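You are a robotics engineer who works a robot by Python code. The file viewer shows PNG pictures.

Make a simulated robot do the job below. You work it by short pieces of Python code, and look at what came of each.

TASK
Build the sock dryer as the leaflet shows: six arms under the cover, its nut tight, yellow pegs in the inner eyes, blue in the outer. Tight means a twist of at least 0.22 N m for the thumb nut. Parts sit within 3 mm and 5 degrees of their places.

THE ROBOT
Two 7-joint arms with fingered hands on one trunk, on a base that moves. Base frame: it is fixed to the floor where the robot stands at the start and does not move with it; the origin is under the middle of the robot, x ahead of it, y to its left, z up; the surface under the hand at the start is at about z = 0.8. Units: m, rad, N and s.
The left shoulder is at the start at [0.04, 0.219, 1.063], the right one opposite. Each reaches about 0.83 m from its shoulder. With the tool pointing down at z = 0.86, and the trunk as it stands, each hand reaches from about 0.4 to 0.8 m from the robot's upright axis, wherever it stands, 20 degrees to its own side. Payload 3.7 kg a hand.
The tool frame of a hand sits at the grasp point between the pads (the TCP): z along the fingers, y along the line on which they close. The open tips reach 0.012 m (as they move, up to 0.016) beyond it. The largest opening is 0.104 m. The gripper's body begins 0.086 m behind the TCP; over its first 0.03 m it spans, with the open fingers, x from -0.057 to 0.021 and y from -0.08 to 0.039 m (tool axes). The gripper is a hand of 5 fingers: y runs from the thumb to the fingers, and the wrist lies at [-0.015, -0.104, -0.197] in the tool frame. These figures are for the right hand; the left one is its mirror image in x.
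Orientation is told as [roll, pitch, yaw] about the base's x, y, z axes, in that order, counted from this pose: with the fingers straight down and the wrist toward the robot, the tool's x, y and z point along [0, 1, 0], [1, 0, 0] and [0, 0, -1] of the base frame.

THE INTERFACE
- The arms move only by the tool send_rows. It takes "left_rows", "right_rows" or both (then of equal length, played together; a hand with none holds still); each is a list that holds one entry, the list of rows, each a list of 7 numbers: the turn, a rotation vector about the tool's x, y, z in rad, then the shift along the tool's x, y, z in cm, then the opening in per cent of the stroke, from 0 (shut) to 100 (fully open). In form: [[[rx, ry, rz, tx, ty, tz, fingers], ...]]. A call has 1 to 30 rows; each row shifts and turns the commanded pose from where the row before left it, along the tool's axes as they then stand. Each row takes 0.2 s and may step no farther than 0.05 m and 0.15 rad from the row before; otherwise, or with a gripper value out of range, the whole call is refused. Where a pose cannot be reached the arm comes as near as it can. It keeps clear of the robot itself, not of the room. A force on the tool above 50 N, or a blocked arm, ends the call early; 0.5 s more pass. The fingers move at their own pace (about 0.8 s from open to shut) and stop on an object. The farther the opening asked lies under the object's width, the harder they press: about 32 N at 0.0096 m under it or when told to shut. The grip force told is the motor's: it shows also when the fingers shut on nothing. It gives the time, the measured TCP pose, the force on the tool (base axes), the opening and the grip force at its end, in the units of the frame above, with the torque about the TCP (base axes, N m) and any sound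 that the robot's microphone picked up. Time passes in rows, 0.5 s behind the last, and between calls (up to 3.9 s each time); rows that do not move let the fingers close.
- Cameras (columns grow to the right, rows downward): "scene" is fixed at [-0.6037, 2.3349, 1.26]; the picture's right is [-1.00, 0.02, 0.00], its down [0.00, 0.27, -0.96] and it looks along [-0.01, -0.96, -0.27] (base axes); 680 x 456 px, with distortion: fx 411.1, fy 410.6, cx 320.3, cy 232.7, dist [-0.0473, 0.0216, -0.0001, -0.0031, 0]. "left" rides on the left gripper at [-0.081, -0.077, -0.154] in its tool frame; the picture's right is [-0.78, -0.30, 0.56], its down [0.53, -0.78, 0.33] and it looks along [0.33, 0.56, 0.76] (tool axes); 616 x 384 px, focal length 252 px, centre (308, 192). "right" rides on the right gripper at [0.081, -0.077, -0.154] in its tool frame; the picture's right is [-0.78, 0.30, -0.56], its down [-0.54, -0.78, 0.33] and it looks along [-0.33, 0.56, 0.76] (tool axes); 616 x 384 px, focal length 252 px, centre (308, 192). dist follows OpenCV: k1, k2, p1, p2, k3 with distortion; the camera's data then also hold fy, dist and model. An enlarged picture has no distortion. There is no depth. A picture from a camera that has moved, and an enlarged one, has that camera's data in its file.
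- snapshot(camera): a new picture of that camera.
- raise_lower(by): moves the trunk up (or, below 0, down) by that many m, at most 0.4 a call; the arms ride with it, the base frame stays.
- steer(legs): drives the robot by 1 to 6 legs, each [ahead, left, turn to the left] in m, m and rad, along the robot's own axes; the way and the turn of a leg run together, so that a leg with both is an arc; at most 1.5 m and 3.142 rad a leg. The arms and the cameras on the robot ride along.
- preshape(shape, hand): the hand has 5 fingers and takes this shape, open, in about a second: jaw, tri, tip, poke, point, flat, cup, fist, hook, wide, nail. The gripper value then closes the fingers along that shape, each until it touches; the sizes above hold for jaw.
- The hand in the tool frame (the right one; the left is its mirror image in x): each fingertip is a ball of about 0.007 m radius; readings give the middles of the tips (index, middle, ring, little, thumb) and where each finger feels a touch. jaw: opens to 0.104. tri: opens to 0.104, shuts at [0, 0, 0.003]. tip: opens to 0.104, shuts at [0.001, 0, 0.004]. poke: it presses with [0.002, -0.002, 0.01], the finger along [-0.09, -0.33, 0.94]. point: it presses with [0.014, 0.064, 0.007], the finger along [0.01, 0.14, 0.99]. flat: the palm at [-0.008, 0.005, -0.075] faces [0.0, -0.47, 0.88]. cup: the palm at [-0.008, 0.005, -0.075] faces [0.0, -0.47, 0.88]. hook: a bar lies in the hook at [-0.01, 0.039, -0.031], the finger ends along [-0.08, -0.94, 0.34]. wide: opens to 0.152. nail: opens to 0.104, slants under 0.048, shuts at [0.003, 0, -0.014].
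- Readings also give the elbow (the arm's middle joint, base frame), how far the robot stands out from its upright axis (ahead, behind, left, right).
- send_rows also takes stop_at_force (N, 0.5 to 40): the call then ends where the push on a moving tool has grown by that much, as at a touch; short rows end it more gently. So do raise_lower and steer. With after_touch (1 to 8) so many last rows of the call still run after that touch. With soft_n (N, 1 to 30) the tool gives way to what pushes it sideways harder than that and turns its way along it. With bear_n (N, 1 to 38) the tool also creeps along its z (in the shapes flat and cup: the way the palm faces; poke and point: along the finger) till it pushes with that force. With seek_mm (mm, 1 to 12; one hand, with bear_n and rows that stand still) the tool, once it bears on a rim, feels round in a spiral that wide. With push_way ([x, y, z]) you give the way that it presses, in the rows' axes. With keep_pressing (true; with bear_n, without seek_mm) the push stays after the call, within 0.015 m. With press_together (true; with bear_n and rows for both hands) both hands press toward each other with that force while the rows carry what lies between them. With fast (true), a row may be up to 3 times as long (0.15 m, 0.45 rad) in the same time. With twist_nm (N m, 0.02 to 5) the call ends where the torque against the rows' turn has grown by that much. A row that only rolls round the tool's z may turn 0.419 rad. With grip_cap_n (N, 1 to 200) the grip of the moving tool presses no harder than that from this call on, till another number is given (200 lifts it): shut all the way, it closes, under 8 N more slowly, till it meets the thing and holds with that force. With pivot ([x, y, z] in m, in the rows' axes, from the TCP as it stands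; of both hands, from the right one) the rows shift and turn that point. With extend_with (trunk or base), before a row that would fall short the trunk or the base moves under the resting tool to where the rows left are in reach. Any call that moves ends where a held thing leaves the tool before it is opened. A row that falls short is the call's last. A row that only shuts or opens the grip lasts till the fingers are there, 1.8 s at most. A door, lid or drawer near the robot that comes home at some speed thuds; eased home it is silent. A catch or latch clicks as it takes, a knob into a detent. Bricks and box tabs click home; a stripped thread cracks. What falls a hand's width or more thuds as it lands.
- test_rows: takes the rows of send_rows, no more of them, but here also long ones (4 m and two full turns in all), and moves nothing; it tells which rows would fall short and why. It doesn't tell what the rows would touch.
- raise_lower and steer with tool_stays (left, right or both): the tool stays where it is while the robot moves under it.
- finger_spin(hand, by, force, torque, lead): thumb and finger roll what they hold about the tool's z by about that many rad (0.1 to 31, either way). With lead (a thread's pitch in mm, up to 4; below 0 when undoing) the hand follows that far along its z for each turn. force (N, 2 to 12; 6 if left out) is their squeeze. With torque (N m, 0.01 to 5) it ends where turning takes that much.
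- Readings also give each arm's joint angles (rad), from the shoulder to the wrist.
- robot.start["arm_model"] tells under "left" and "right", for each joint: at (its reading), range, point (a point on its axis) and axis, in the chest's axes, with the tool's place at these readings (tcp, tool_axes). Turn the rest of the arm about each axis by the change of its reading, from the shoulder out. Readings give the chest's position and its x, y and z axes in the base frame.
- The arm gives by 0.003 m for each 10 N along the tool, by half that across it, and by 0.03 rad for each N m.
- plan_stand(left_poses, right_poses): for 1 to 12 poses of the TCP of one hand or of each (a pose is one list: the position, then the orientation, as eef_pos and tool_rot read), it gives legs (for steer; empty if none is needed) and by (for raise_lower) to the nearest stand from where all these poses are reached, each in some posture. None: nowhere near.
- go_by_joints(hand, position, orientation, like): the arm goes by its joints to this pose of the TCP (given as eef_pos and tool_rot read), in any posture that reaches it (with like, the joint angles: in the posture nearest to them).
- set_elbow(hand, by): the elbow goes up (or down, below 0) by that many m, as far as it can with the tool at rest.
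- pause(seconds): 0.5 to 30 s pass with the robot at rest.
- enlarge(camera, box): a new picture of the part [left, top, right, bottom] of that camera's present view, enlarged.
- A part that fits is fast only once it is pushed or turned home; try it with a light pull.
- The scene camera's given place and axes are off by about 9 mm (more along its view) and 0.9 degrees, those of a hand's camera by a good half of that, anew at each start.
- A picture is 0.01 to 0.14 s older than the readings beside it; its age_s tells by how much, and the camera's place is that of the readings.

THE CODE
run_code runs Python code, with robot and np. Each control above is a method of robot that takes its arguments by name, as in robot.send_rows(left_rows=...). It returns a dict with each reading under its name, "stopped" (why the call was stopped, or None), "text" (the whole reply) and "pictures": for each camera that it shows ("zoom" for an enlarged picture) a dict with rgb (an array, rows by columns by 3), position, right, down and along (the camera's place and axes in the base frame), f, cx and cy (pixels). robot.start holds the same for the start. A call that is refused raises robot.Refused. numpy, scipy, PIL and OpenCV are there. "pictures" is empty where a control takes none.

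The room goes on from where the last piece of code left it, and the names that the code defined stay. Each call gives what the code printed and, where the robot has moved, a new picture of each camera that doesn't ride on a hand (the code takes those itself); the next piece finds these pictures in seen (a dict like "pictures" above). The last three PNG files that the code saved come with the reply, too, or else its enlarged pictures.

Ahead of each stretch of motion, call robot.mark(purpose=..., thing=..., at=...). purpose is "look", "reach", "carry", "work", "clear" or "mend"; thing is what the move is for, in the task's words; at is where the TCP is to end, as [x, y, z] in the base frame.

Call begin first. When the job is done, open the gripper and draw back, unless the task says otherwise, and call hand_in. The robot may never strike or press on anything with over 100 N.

Request:
begin()

```text
The code runs in /workdir/runs/start0.
clock: 0.0
left_eef_pos: [0.4407, 0.2172, 1.0711]
left_tool_rot: [-0.002, 0.002, 0.0]
left_ft_force: [0.4, 0.0, 0.0]
left_torque: [0.0, 0.0, 0.0]
left_grip_width: 0.1036
left_finger_force: 0.1
left_shape: jaw
left_fingertips: [[-0.0061, 0.0581, 0.0025], [0.0111, 0.0589, 0.0043], [0.0277, 0.0594, 0.0006], [0.0433, 0.0575, -0.0187], [-0.0001, -0.0594, 0.0015]]
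left_joint angles: [1.543, 0.808, -0.745, 2.014, 1.265, -2.012, 0.948]
left_elbow: [0.2663, 0.4391, 1.0743]
right_eef_pos: [0.5256, -0.2324, 1.0857]
right_tool_rot: [-0.001, -0.001, 0.0]
right_ft_force: [-0.6, -0.6, -0.3]
right_torque: [-0.01, 0.02, 0.01]
right_grip_width: 0.1038
right_finger_force: 0.0
right_shape: jaw
right_fingertips: [[0.0056, 0.058, 0.0026], [-0.0106, 0.0593, 0.0037], [-0.0282, 0.0588, 0.0003], [-0.0433, 0.0571, -0.0185], [-0.0001, -0.059, 0.0017]]
right_joint angles: [1.621, 0.731, -0.869, 1.669, -1.991, 1.861, -2.424]
right_elbow: [0.2847, -0.4193, 1.0863]
trunk travel left (down, up): [-0.3, 0.171]
robot x, y, heading: [-0.0044, 0.0019, 0.002]
stands out: [0.602, 0.398, 0.517, 0.499]
chest position: [0.0021, 0.0, 1.0619]
chest axes: [[1.0, 0.0, -0.0019], [0.0, 1.0, 0.0], [0.0019, 0.0, 1.0]]
at 0 s; pictures: scene
```

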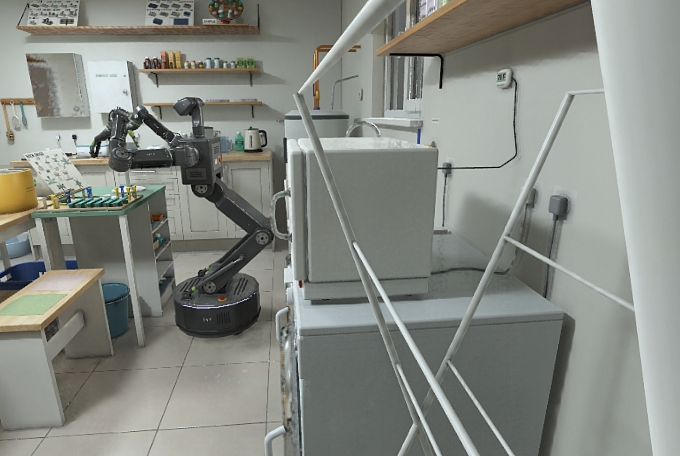

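```python
from PIL import Image
import json
def save(p,name,scale=1):
    im=Image.fromarray(p['rgb'] if isinstance(p,dict) else p)
    if scale!=1: im=im.resize((int(im.width*scale),int(im.height*scale)),Image.LANCZOS)
    im.save(name)
r=robot.enlarge(camera='scene',box=[10,130,170,240]); save(r['pictures']['zoom'],'z.png')
print({k:v for k,v in r['pictures']['zoom'].items() if k!='rgb'}, r['pictures']['zoom']['rgb'].shape)
L0=robot.snapshot(camera='left')['pictures']['left']; save(L0,'l.png',2)
R0=robot.snapshot(camera='right')['pictures']['right']; save(R0,'r.png',2)
print({k:v for k,v in L0.items() if k!='rgb'})
print({k:v for k,v in R0.items() if k!='rgb'})
print(robot.start.keys()); print(robot.start['arm_model'])
```

```text
{'position': array([-0.6037,  2.3349,  1.26  ]), 'right': array([-0.9999,  0.0155,  0.    ]), 'down': array([ 0.0041,  0.2668, -0.9637]), 'along': array([-0.0149, -0.9636, -0.2669]), 'f': 1671.1, 'cx': 1286.0, 'cy': 425.1, 'age_s': 0.049} (455, 680, 3)
{'position': array([0.3635, 0.138 , 1.2255]), 'right': array([-0.2968, -0.7777, -0.5542]), 'down': array([-0.7776,  0.5337, -0.3325]), 'along': array([ 0.5543,  0.3323, -0.7631]), 'f': 252.5, 'cx': 308.0, 'cy': 192.0, 'age_s': 0.038}
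{'position': array([ 0.4487, -0.1508,  1.2392]), 'right': array([ 0.2975, -0.7757,  0.5567]), 'down': array([-0.7766, -0.5358, -0.3315]), 'along': array([ 0.5554, -0.3337, -0.7617]), 'f': 252.5, 'cx': 308.0, 'cy': 192.0, 'age_s': 0.029}
dict_keys(['stopped', 'text', 'clock', 'left_eef_pos', 'left_tool_rot', 'left_ft_force', 'left_torque', 'left_grip_width', 'left_finger_force', 'left_shape', 'left_fingertips', 'left_joint angles', 'left_elbow', 'right_eef_pos', 'right_tool_rot', 'right_ft_force', 'right_torque', 'right_grip_width', 'right_finger_force', 'right_shape', 'right_fingertips', 'right_joint angles', 'right_elbow', 'trunk travel left (down, up)', 'robot x, y, heading', 'stands out', 'chest position', 'chest axes', 'pictures', 'arm_model'])
{'left': {'at': [1.54339, 0.80896, -0.74578, 2.01463, 1.26449, -2.01149, 0.94789], 'range': [[-1.15192, 2.96706], [-0.40143, 2.56563], [-2.56563, 2.56563], [0.03491, 2.51327], [-2.86234, 2.86234], [-2.00713, 2.00713], [-3.00197, 3.00197]], 'point': [[0.038, 0.1506, 0.0007], [0.038, 0.2191, 0.0007], [0.1037, 0.288, -0.001], [0.2671, 0.4393, 0.0095], [0.2993, 0.3796, 0.0772], [0.3319, 0.2335, 0.2085], [0.3651, 0.2334, 0.1646]], 'axis': [[0.0, -1.0, 0.0], [0.0255, 0.0, 0.9997], [-0.6901, -0.7235, 0.0176], [0.514, -0.5071, -0.6918], [-0.1638, 0.7337, -0.6595], [-0.6478, -0.5842, -0.489], [-0.603, 0.001, 0.7977]], 'slides': [False, False, False, False, False, False, False], 'tcp': [0.4367, 0.2182, 0.0114], 'tool_axes': [[-0.0001, 1.0, -0.0013], [1.0, 0.0001, 0.0015], [0.0015, -0.0013, -1.0]]}, 'right': {'at': [1.62159, 0.73217, -0.86987, 1.66784, -1.99125, 1.86122, -2.42356], 'range': [[-1.15192, 2.96706], [-0.40143, 2.56563], [-2.56563, 2.56563], [0.03491, 2.51327], [-2.86234, 2.86234], [-2.00713, 2.00713], [-3.00197, 3.00197]], 'point':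 [[0.038, -0.1506, 0.0007], [0.038, -0.2192, 0.0007], [0.1087, -0.2828, 0.0044], [0.2832, -0.4198, 0.0265], [0.3366, -0.373, 0.0908], [0.4166, -0.2474, 0.223], [0.4498, -0.2474, 0.1791]], 'axis': [[0.0, -1.0, 0.0], [0.0526, 0.0, -0.9986], [0.7427, -0.6684, 0.0391], [-0.4707, -0.4797, 0.7405], [0.4021, 0.6305, 0.664], [-0.5248, 0.7529, -0.3971], [0.6037, 0.0003, -0.7972]], 'slides': [False, False, False, False, False, False, False], 'tcp': [0.5215, -0.2324, 0.026], 'tool_axes': [[-0.0004, 1.0, 0.0001], [1.0, 0.0004, 0.0024], [0.0024, 0.0001, -1.0]]}}
at 0 s; pictures: z.png, l.png, r.png
```

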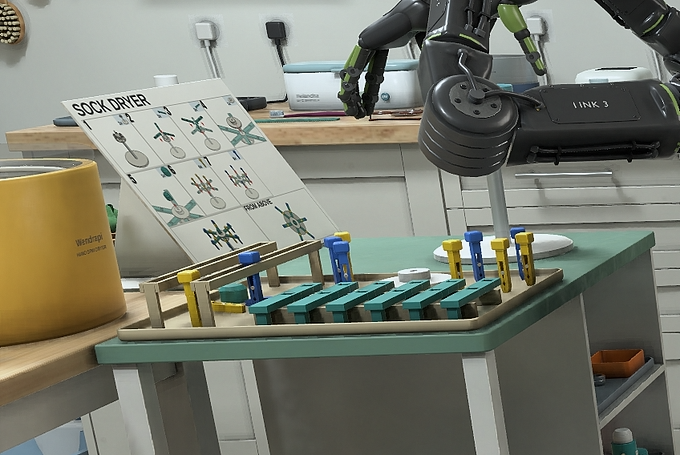

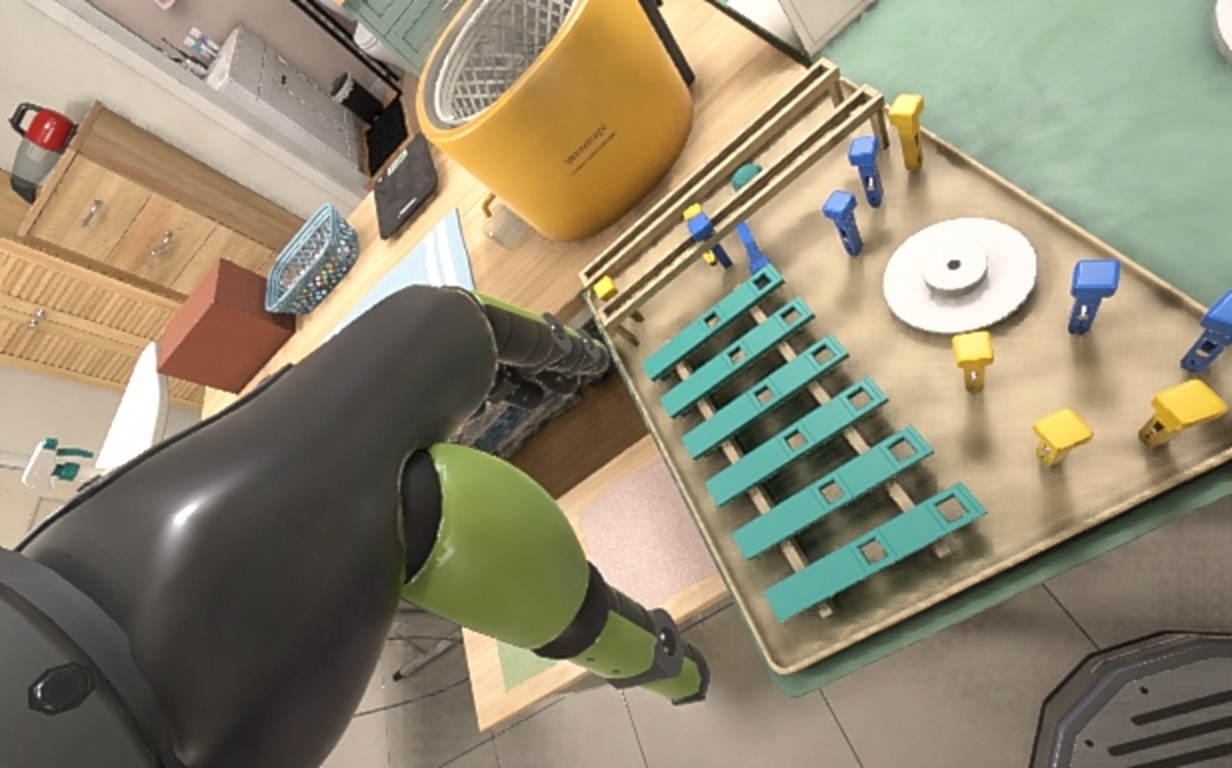

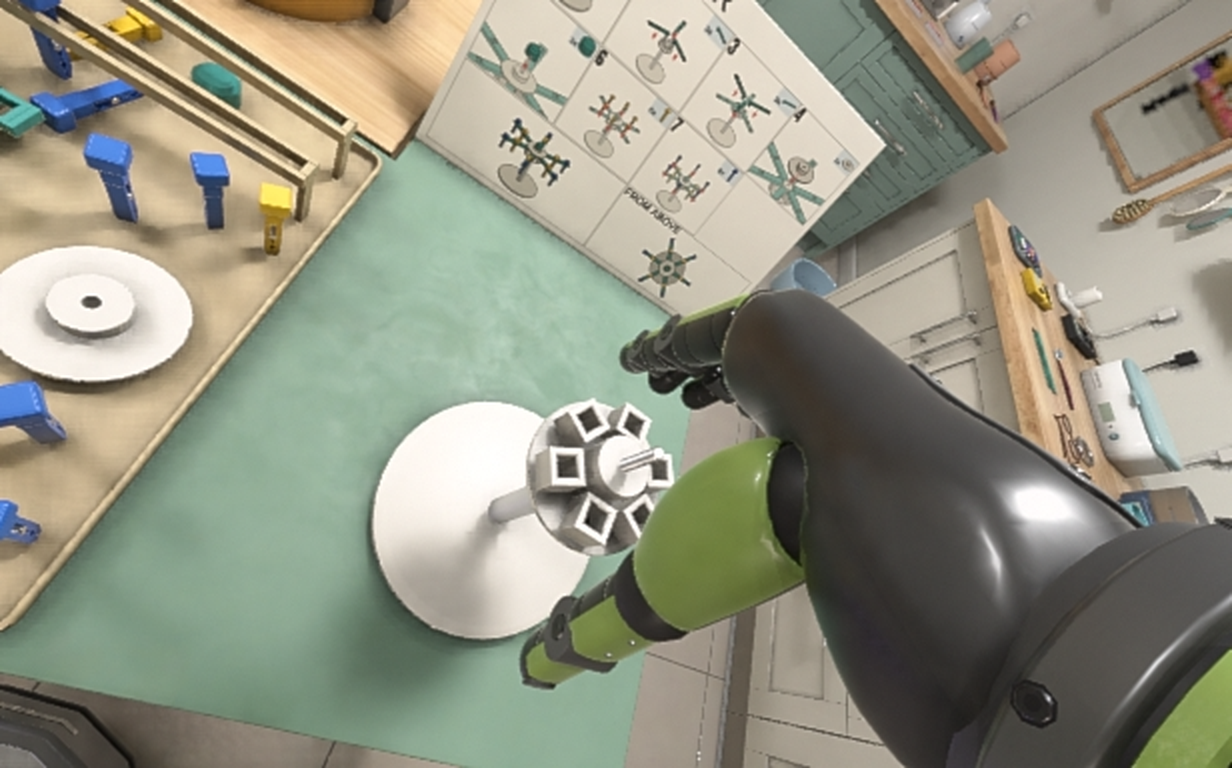

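```python
def zoom(cam,box,name,scale=1):
    p=robot.enlarge(camera=cam,box=box)['pictures']['zoom']; save(p,name,scale); return p
z1=zoom('scene',[20,145,95,200],'a.png',2)
z2=zoom('right',[200,0,450,160],'b.png',2)
z3=zoom('right',[245,185,355,290],'c.png',2)
print(z2['rgb'].shape,z3['rgb'].shape)
```

```text
(384, 616, 3) (384, 616, 3)
at 0 s; pictures: a.png, b.png, c.png
```

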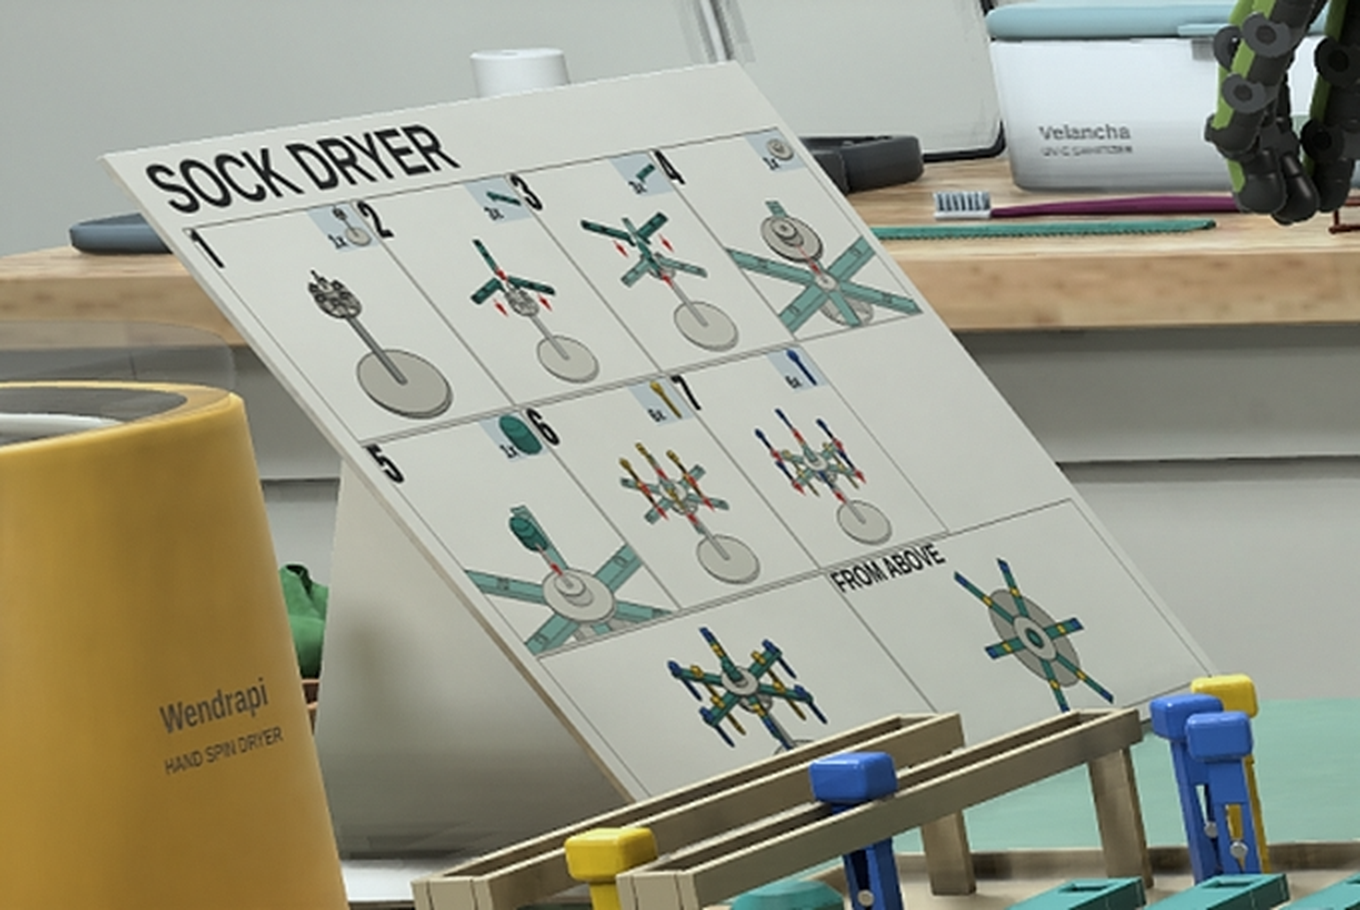

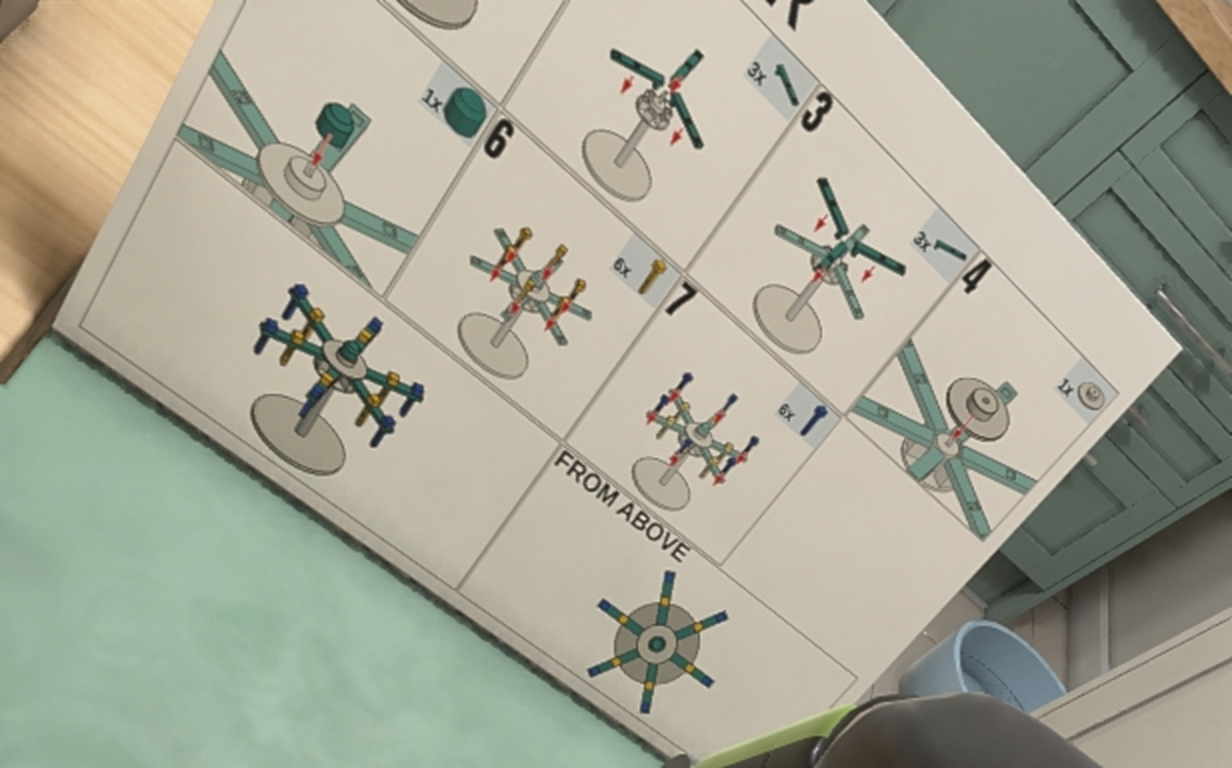

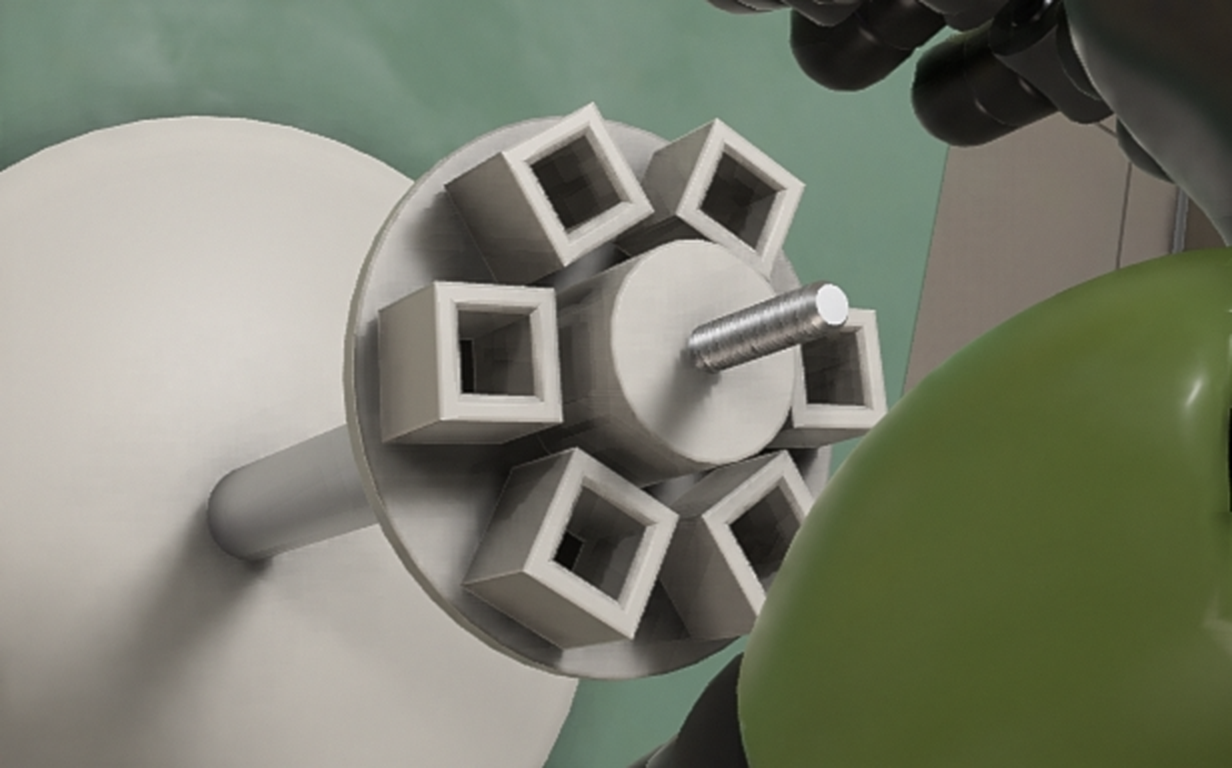

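```python
zL1=zoom('left',[310,120,510,320],'a.png',2)
zL2=zoom('left',[280,20,480,160],'b.png',2)
zL3=zoom('left',[430,90,616,250],'c.png',2)
```

```text
at 0 s; pictures: a.png, b.png, c.png
```

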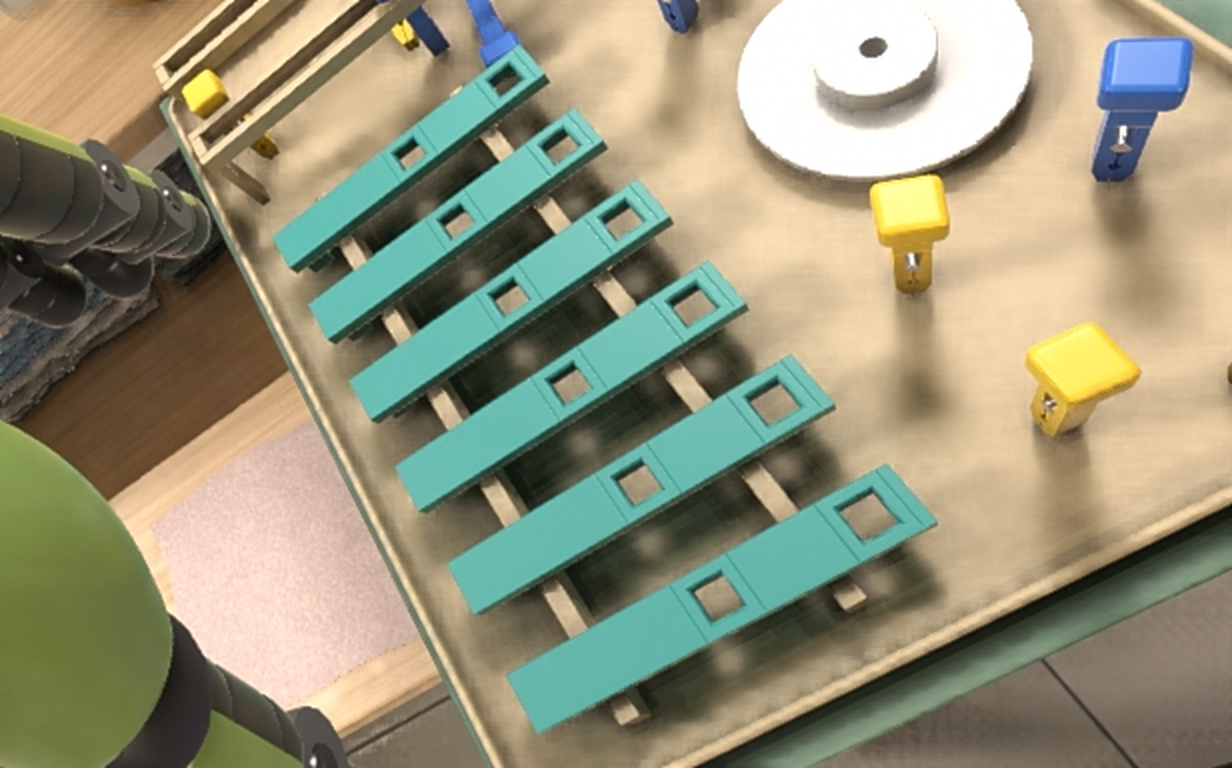

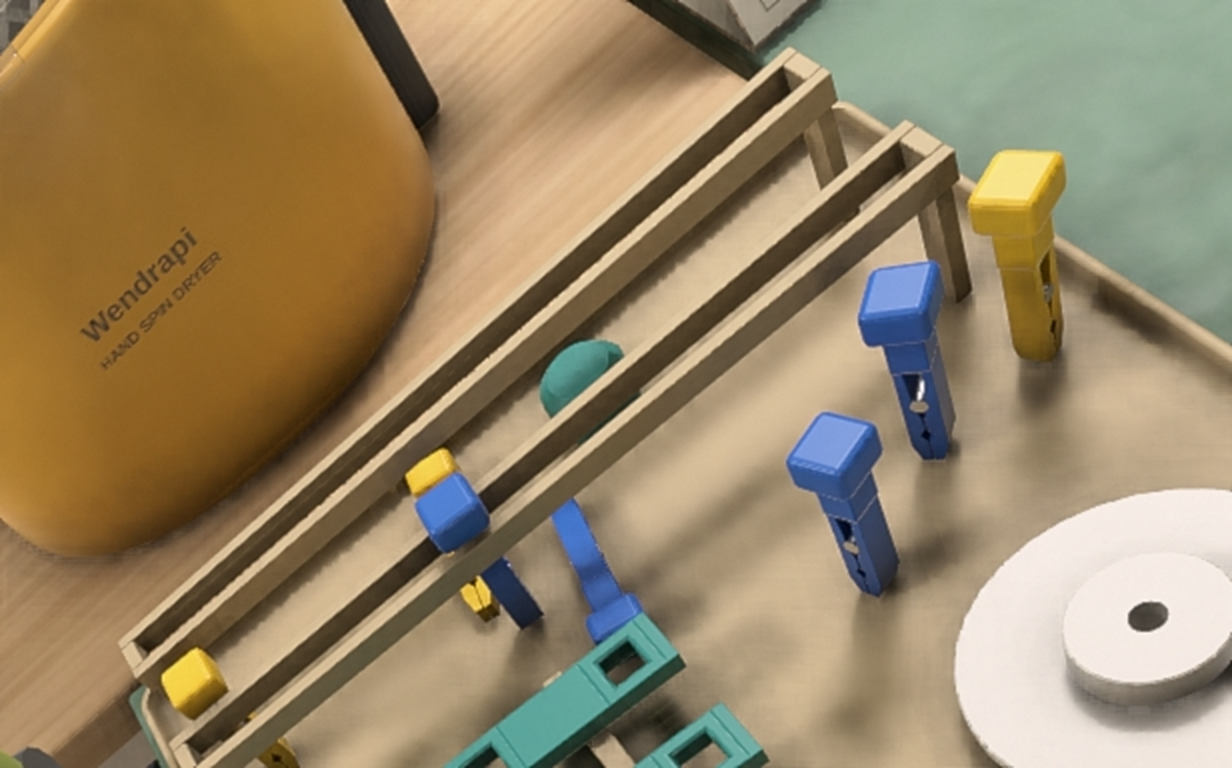

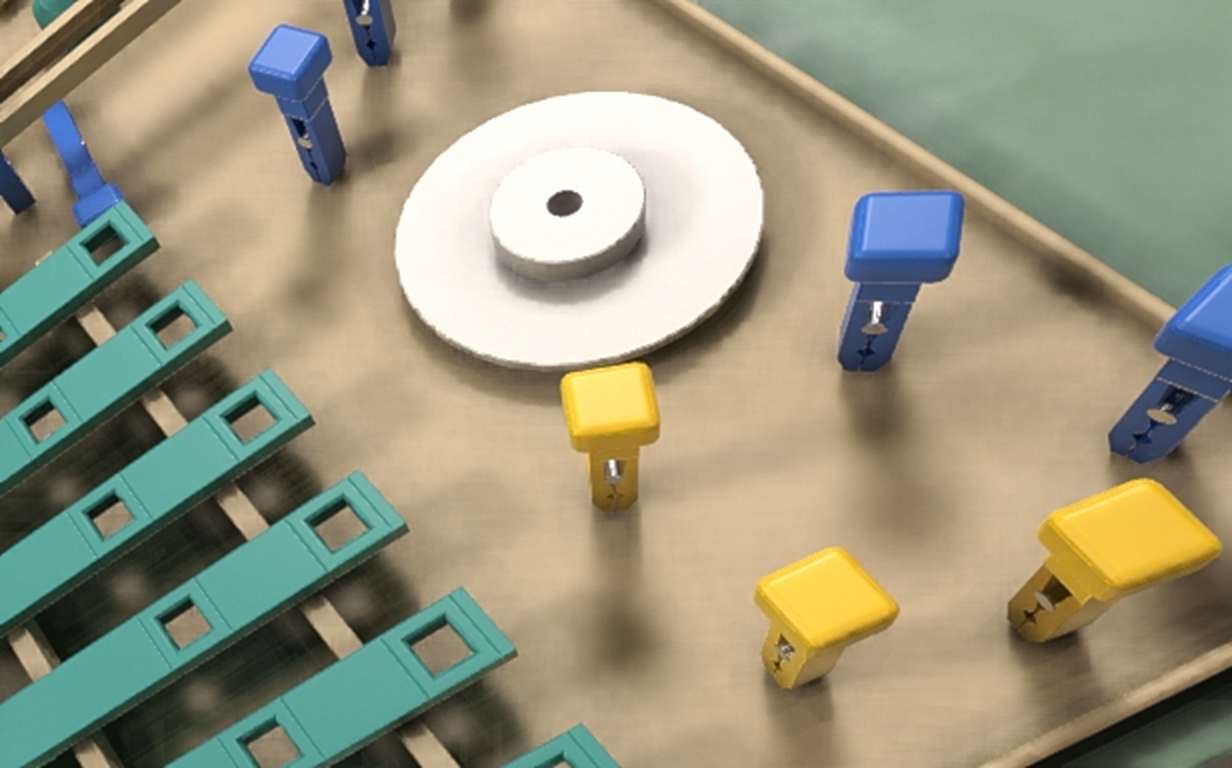

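```python
zS1=zoom('scene',[36,185,96,215],'a.png',2)
zS2=zoom('scene',[85,180,145,215],'b.png',2)
zR4=zoom('right',[0,0,200,130],'c.png',2)
```

```text
at 0 s; pictures: a.png, b.png, c.png
```

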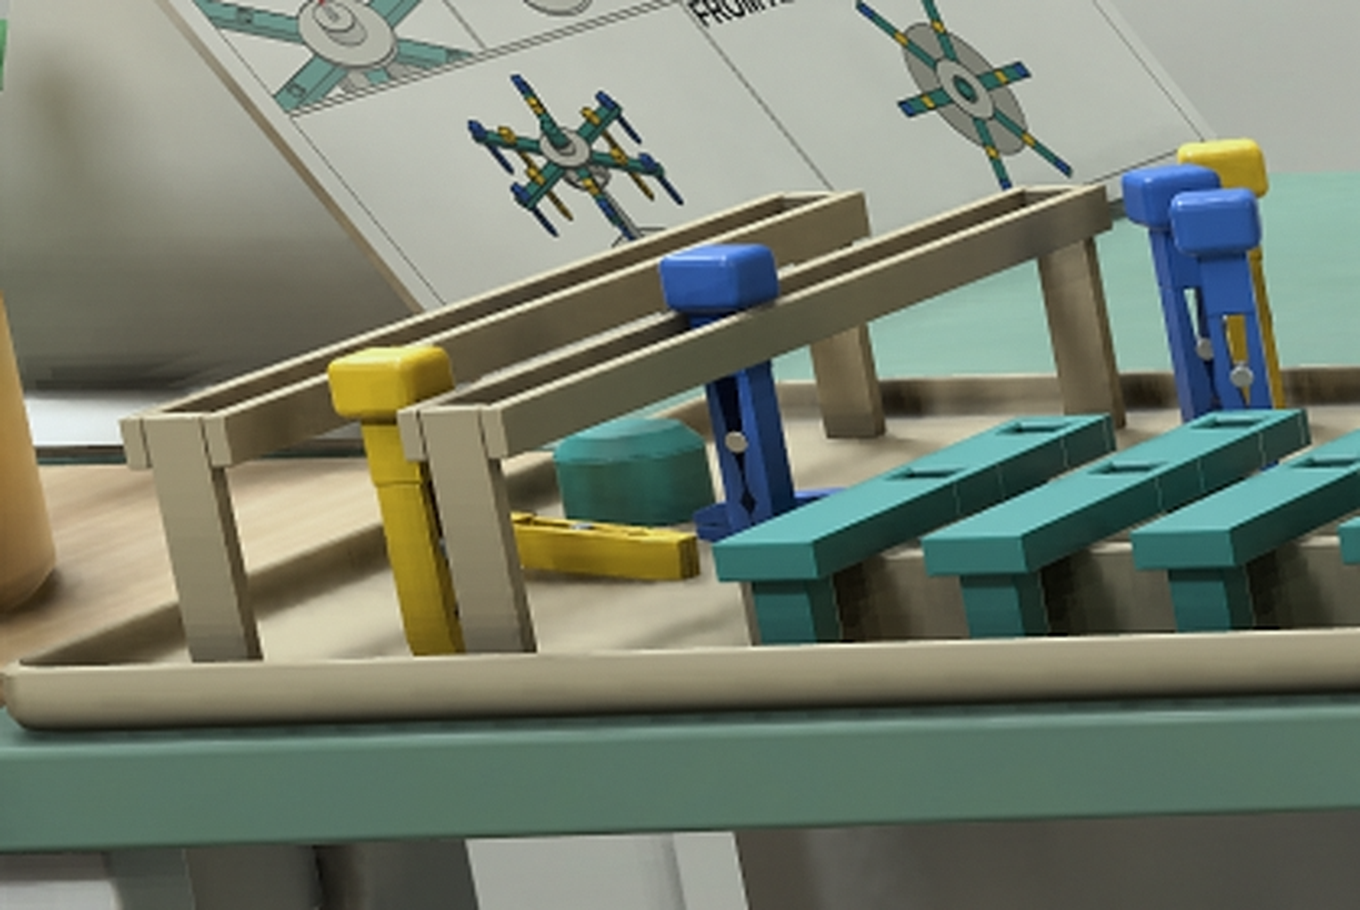

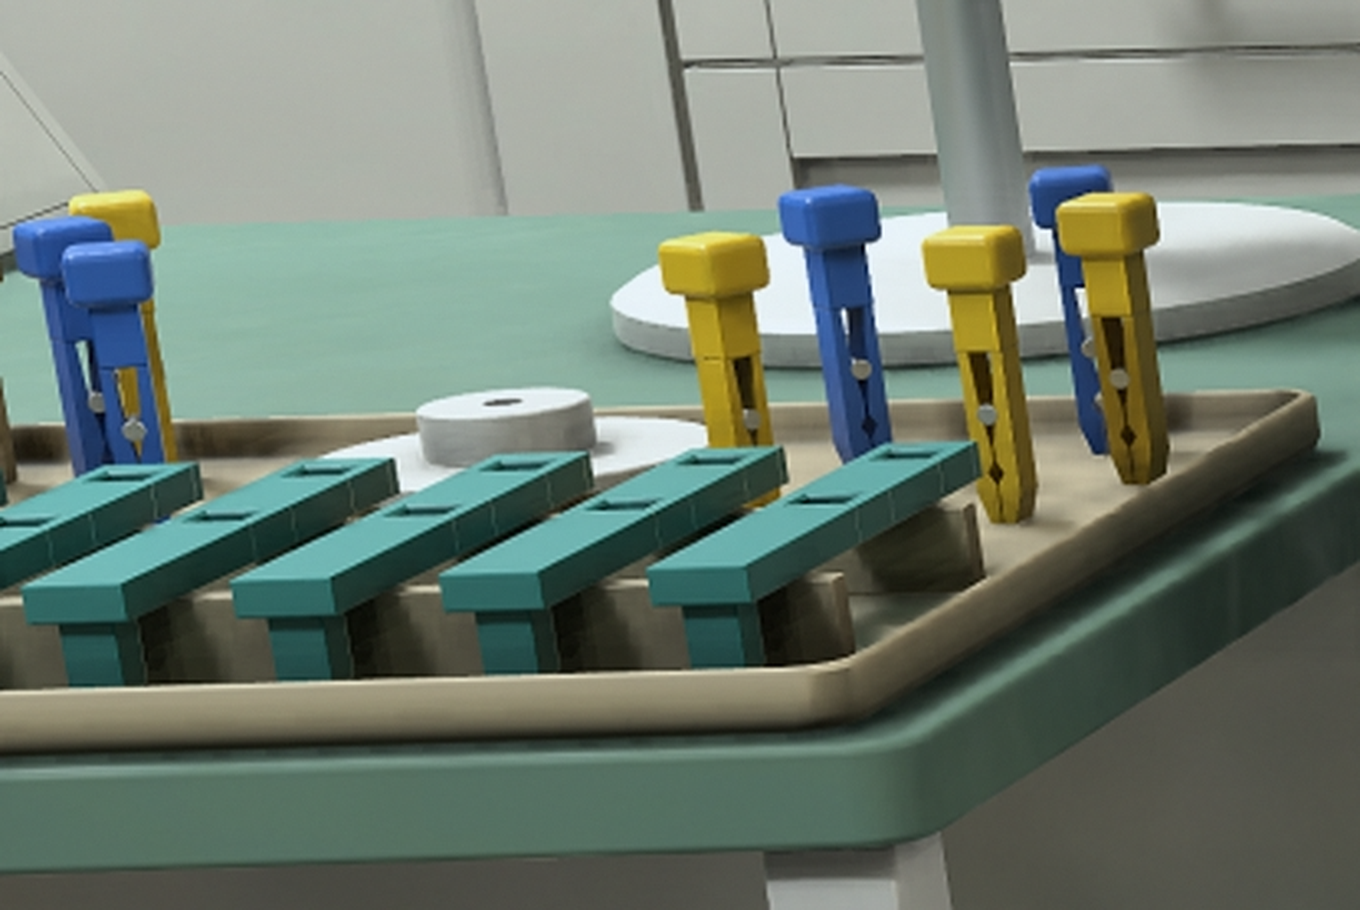

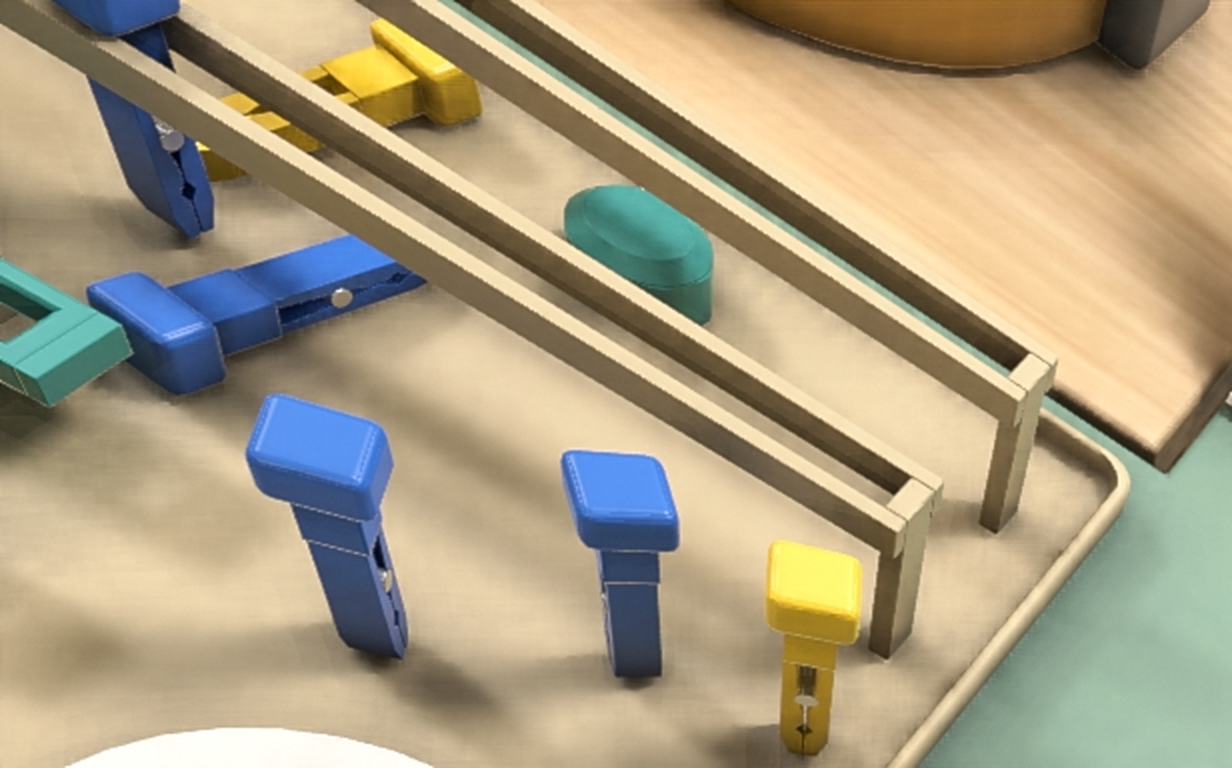

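```python
import cv2
from scipy.spatial.transform import Rotation as Rot
np.set_printoptions(precision=4,suppress=True,linewidth=150)
def ray(p,u,v,s=2):
    # u,v in displayed (scaled by s) pixel coordinates
    u=u/s; v=v/s
    d=np.array(p['along'])+np.array(p['right'])*(u-p['cx'])/p['f']+np.array(p['down'])*(v-p['cy'])/p['f']
    return np.array(p['position'],float),d/np.linalg.norm(d)
def onz(p,u,v,z,s=2):
    o,d=ray(p,u,v,s); return o+d*(z-o[2])/d[2]
def tri(*rs):
    A=np.zeros((3,3));b=np.zeros(3)
    for o,d in rs:
        M=np.eye(3)-np.outer(d,d);A+=M;b+=M@o
    x=np.linalg.solve(A,b)
    return x,np.array([np.linalg.norm(np.cross(x-o,d)) for o,d in rs])
def proj(p,X,s=2):
    d=np.atleast_2d(X)-np.array(p['position'])
    z=d@p['along']
    return np.stack([(d@p['right'])/z*p['f']+p['cx'],(d@p['down'])/z*p['f']+p['cy']],1)*s
print('cover hole',tri(ray(zL3,564,202),ray(R0,91,302)), tri(ray(zL3,564,202),ray(R0,91,302),ray(zS2,501,402)))
print('blueA head',tri(ray(zL2,833,447),ray(zR4,318,437)))
print('blueB head',tri(ray(zL2,901,290),ray(zR4,617,482)))
print('yellow head',tri(ray(zL2,1018,178),ray(zR4,814,574)))
print('rack1 end',tri(ray(zL2,922,145),ray(zR4,912,497)))
print('rack2 end',tri(ray(zL2,803,69),ray(zR4,1031,372)))
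print('rack1 foot',tri(ray(zL2,958,301),ray(zR4,888,657)))
print('nut',tri(ray(zL2,585,365),ray(zR4,637,222)))
print('stand foot',tri(ray(z3,240,510),ray(zS2,992,250)))
for p in [zL1,zL2,zL3,z3,zR4,zS1,zS2]: print(p['f'],p['cx'],p['cy'])
```

```text
cover hole (array([0.5633, 0.0229, 0.8385]), array([0.0014, 0.0014])) (array([0.5648, 0.0239, 0.8441]), array([0.0053, 0.003 , 0.0076]))
blueA head (array([0.6352, 0.0604, 0.8841]), array([0.0017, 0.0017]))
blueB head (array([0.6636, 0.0221, 0.8874]), array([0.0012, 0.0012]))
yellow head (array([ 0.6712, -0.0161,  0.888 ]), array([0.0016, 0.0016]))
rack1 end (array([ 0.7137, -0.0129,  0.8772]), array([0.0013, 0.0013]))
rack2 end (array([ 0.7716, -0.0086,  0.8779]), array([0.0007, 0.0007]))
rack1 foot (array([ 0.7125, -0.0133,  0.8099]), array([0.0006, 0.0006]))
nut (array([0.7637, 0.0908, 0.8417]), array([0.0006, 0.0006]))
stand foot (array([ 0.5718, -0.2665,  0.8387]), array([0.003, 0.003]))
484.9 112.2 138.2
692.7 110.5 471.8
606.1 -123.2 244.8
923.6 337.3 25.6
746.0 909.8 567.1
4527.2 3168.3 592.6
4560.0 2632.3 622.2
at 0 s; pictures: none, as the robot has not moved
```

```python
zA=zoom('right',[300,112,366,153],'a.png',2)
zB=zoom('right',[232,55,304,102],'b.png',2)
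zC=zoom('right',[280,40,365,110],'c.png',2)
```

```text
at 0 s; pictures: a.png, b.png, c.png
```

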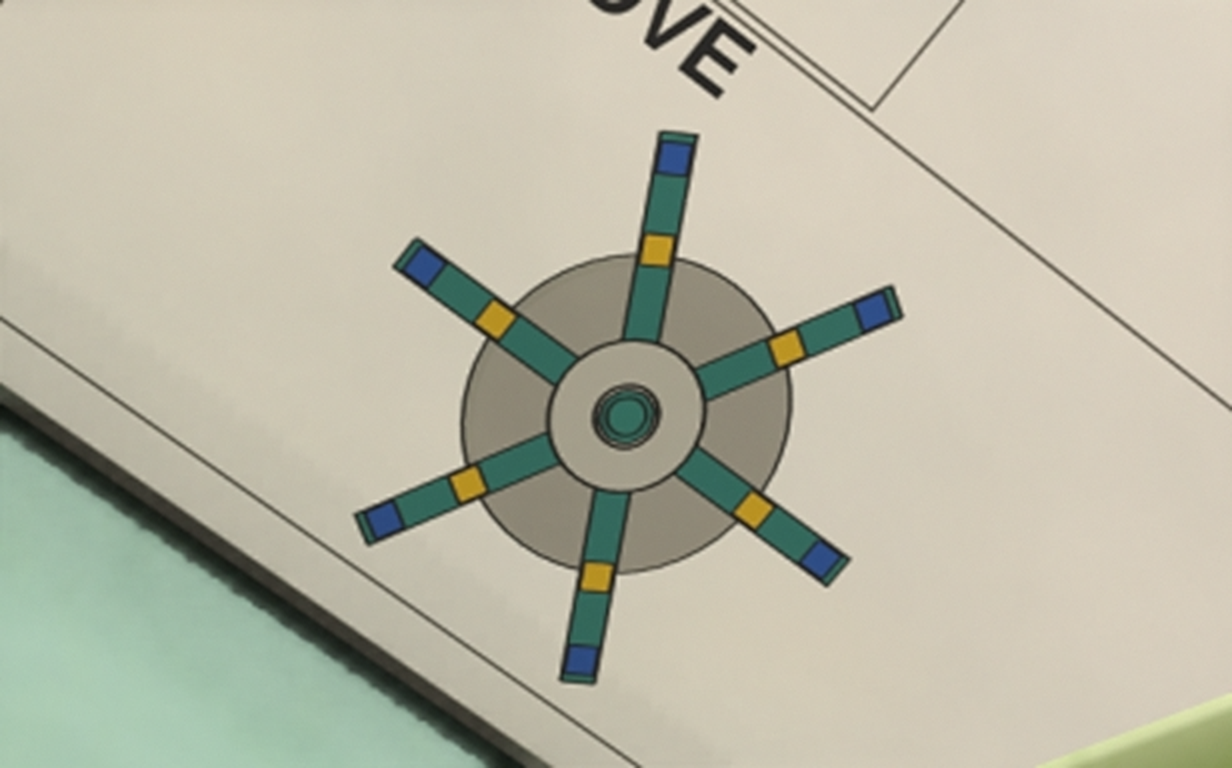

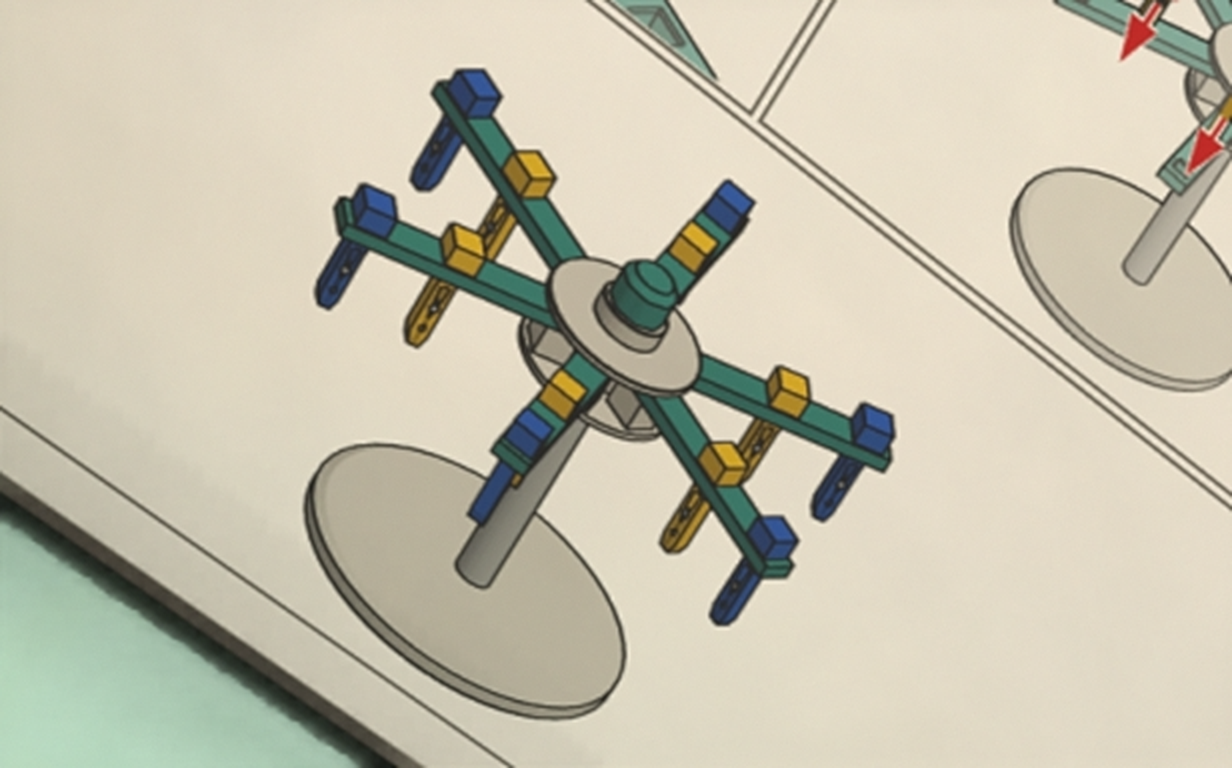

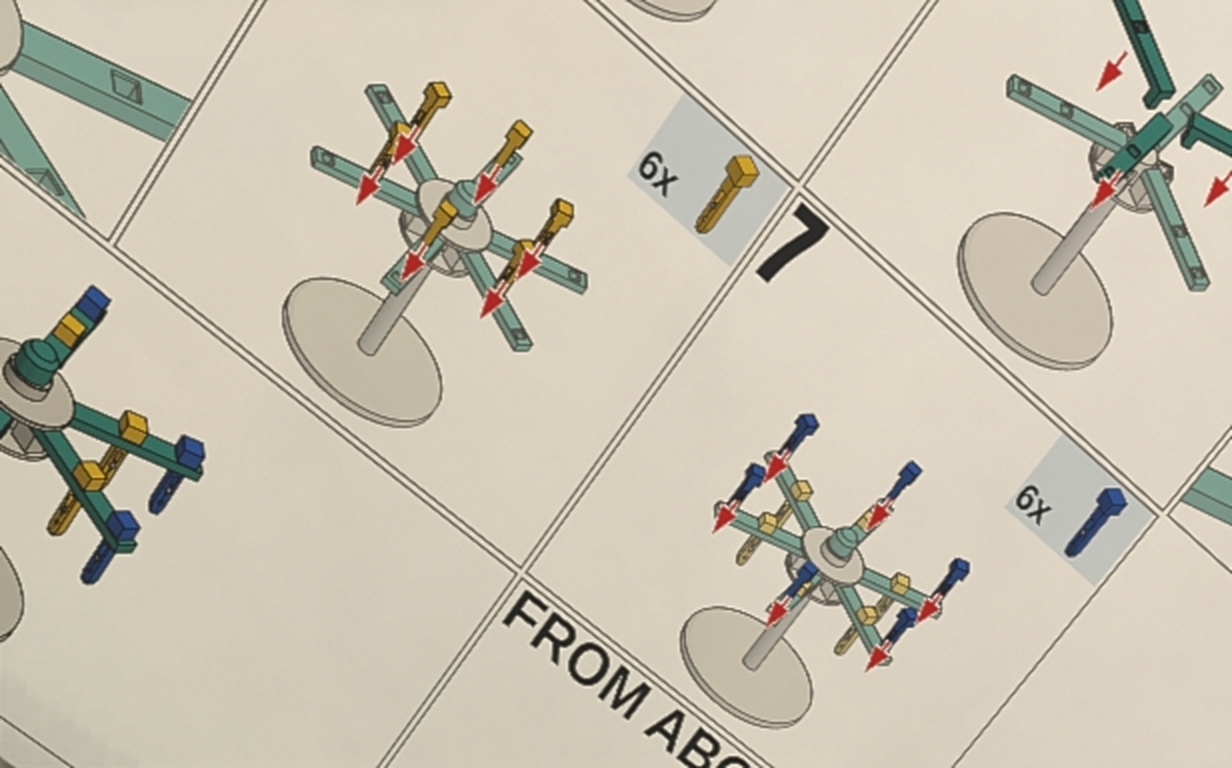

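```python
from scipy.optimize import least_squares
AM=robot.start['arm_model']
R0m=np.array([[0,1,0],[1,0,0],[0,0,-1.]]).T   # columns = tool axes at zero orientation
def rpy2R(o): return Rot.from_euler('xyz',o).as_matrix()@R0m
def R2rpy(R): return Rot.from_matrix(R@R0m.T).as_euler('xyz')
def Rz(a): return Rot.from_euler('z',a).as_matrix()
def Ryaw(deg): return Rz(np.radians(deg))@R0m
S={k:v for k,v in robot.start.items() if k not in('pictures','arm_model','text')}
def chest():
    return np.array(S['chest position']),np.array(S['chest axes']).T
def fk(h,q,full=False,ch=None):
    m=AM[h]; R=np.eye(3); t=np.zeros(3); pts=[];axs=[]
    for i in range(7):
        a=np.array(m['axis'][i]);a=a/np.linalg.norm(a);p=np.array(m['point'][i])
        pts.append(R@p+t);axs.append(R@a)
        Ri=Rot.from_rotvec(a*(q[i]-m['at'][i])).as_matrix()
        t=R@(p-Ri@p)+t; R=R@Ri
    cp,cR=ch if ch is not None else chest()
    P=cR@(R@np.array(m['tcp'])+t)+cp; RR=cR@R@np.array(m['tool_axes']).T
    if full: return P,RR,np.array(pts)@cR.T+cp,np.array(axs)@cR.T
    return P,RR
def ik(h,P,R,q0,ch=None,it=60,mg=0.03):
    rg=np.array(AM[h]['range']);lo=rg[:,0]+mg;hi=rg[:,1]-mg
    q=np.clip(np.array(q0,float),lo,hi)
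    for k in range(it):
        p,r,pts,ax=fk(h,q,True,ch)
        e=np.r_[P-p,0.3*Rot.from_matrix(R@r.T).as_rotvec()]
        if np.linalg.norm(e)<3e-4:break
        J=np.vstack([np.cross(ax,p-pts).T,0.3*ax.T])
        free=np.ones(7,bool)
        for _ in range(3):
            Jf=J*free
            dq=Jf.T@np.linalg.solve(Jf@Jf.T+1e-4*np.eye(6),e)
            bad=((q<=lo+1e-6)&(dq<0))|((q>=hi-1e-6)&(dq>0))
            if not bad.any():break
            free&=~bad
        s=min(1,0.3/max(1e-9,np.abs(dq).max()))
        q=np.clip(q+s*dq,lo,hi)
    return q,np.linalg.norm(e)
for h in['left','right']:
    print(fk(h,S[h+'_joint angles'])[0],S[h+'_eef_pos'])
# hub rough
print(onz(z3,830,303,1.03),onz(z3,700,350,1.0))
c=np.array([0.5718,-0.2665])
for uv in [(830,303),(705,350),(497,352),(240,510)]:
    o,d=ray(z3,*uv); t=((c-o[:2])@d[:2])/(d[:2]@d[:2]); print(uv,o+t*d)
for z in [0.835,0.84]:
  print([onz(zL1,*uv,z) for uv in [(508,675),(540,732),(937,521),(887,464),(868,514),(717,594),(275,237),(297,271),(549,78),(521,43)]])
```

```text
[0.4388 0.2179 1.0725] [0.4407, 0.2172, 1.0711]
[ 0.5235 -0.2316  1.0869] [0.5256, -0.2324, 1.0857]
[ 0.5793 -0.2807  1.03  ] [ 0.5772 -0.2785  1.    ]
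(830, 303) [ 0.5684 -0.2699  1.0474]
(705, 350) [ 0.5683 -0.27    1.0174]
(497, 352) [ 0.5763 -0.2612  0.962 ]
(240, 510) [ 0.5698 -0.2685  0.8354]
[array([0.4179, 0.2572, 0.835 ]), array([0.3963, 0.2552, 0.835 ]), array([0.4071, 0.1055, 0.835 ]), array([0.4286, 0.107 , 0.835 ]), array([0.4172, 0.1209, 0.835 ]), array([0.4139, 0.1759, 0.835 ]), array([0.6496, 0.2735, 0.835 ]), array([0.6244, 0.2699, 0.835 ]), array([0.6358, 0.1215, 0.835 ]), array([0.6615, 0.1224, 0.835 ])]
[array([0.4172, 0.2557, 0.84  ]), array([0.3959, 0.2537, 0.84  ]), array([0.4066, 0.1059, 0.84  ]), array([0.4278, 0.1074, 0.84  ]), array([0.4165, 0.1211, 0.84  ]), array([0.4133, 0.1754, 0.84  ]), array([0.646 , 0.2717, 0.84  ]), array([0.6211, 0.2682, 0.84  ]), array([0.6323, 0.1217, 0.84  ]), array([0.6577, 0.1226, 0.84  ])]
at 0 s; pictures: none, as the robot has not moved
```

```python
def sweep(h,P,ch=None,q0=None):
    q0=S[h+'_joint angles'] if q0 is None else q0
    q,e=ik(h,np.array(P),Ryaw(0),q0,ch); out=[]
    if e>2e-3: out.append('x0')
    for sg in(-1,1):
        qq=q.copy();last=None
        for y in range(0,sg*271,sg*10):
            qq,e=ik(h,np.array(P),Ryaw(y),qq,ch)
            if e>2e-3:
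                if last is not None:break
            else:last=y
        out.append(last)
    return out
for h in['left','right']:
    for P in[(0.42,0.22,0.835),(0.64,0.23,0.835),(0.57,-0.27,1.01),(0.57,0,1.01),(0.76,0.09,0.83),(0.45,0.0,0.88)]:
        print(h,P,sweep(h,P))
```

```text
left (0.42, 0.22, 0.835) [-230, 110]
left (0.64, 0.23, 0.835) [-80, 100]
left (0.57, -0.27, 1.01) ['x0', None, None]
left (0.57, 0, 1.01) [-110, 70]
left (0.76, 0.09, 0.83) ['x0', None, None]
left (0.45, 0.0, 0.88) [-230, 120]
right (0.42, 0.22, 0.835) [0, 70]
right (0.64, 0.23, 0.835) ['x0', None, None]
right (0.57, -0.27, 1.01) [-120, 20]
right (0.57, 0, 1.01) [-70, 40]
right (0.76, 0.09, 0.83) ['x0', None, None]
right (0.45, 0.0, 0.88) [-270, 60]
at 0 s; pictures: none, as the robot has not moved
```

```python
zS3=zoom('scene',[20,80,340,350],'a.png',2)
zR5=zoom('right',[50,0,150,65],'b.png',2)
zL5=zoom('left',[325,70,425,135],'c.png',2)
print('table corner',onz(L0,790,695,0.78),onz(L0,1232,480,0.8),onz(R0,0,675,0.8),onz(R0,625,765,0.8),onz(R0,690,410,0.8))
print('tray corners',onz(L0,780,672,0.815),onz(L0,583,292,0.815),onz(R0,382,160,0.815),onz(R0,5,625,0.815))
print('leaflet',onz(R0,415,140,0.8),onz(R0,690,320,0.8))
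print('dryer',onz(L0,570,240,0.8),onz(L0,692,120,0.8),onz(L0,650,190,0.8))
print('base',[onz(L0,*uv,0.22) for uv in [(1032,740),(1075,665),(1160,632),(1232,635)]])
```

```text
table corner [0.3532 0.2891 0.78  ] [ 0.3761 -0.0078  0.8   ] [ 0.3801 -0.069   0.8   ] [ 0.4376 -0.4804  0.8   ] [ 0.8009 -0.45    0.8   ]
tray corners [0.3687 0.2772 0.815 ] [0.8042 0.3141 0.815 ] [ 0.8191 -0.0228  0.815 ] [ 0.4021 -0.0579  0.815 ]
leaflet [ 0.8821 -0.026   0.8   ] [ 0.9287 -0.412   0.8   ]
dryer [0.9166 0.3108 0.8   ] [0.943  0.0977 0.8   ] [0.8904 0.1854 0.8   ]
base [array([0.1987, 0.1849, 0.22  ]), array([0.2609, 0.0843, 0.22  ]), array([ 0.2663, -0.0226,  0.22  ]), array([ 0.2418, -0.082 ,  0.22  ])]
at 0 s; pictures: a.png, b.png, c.png
```

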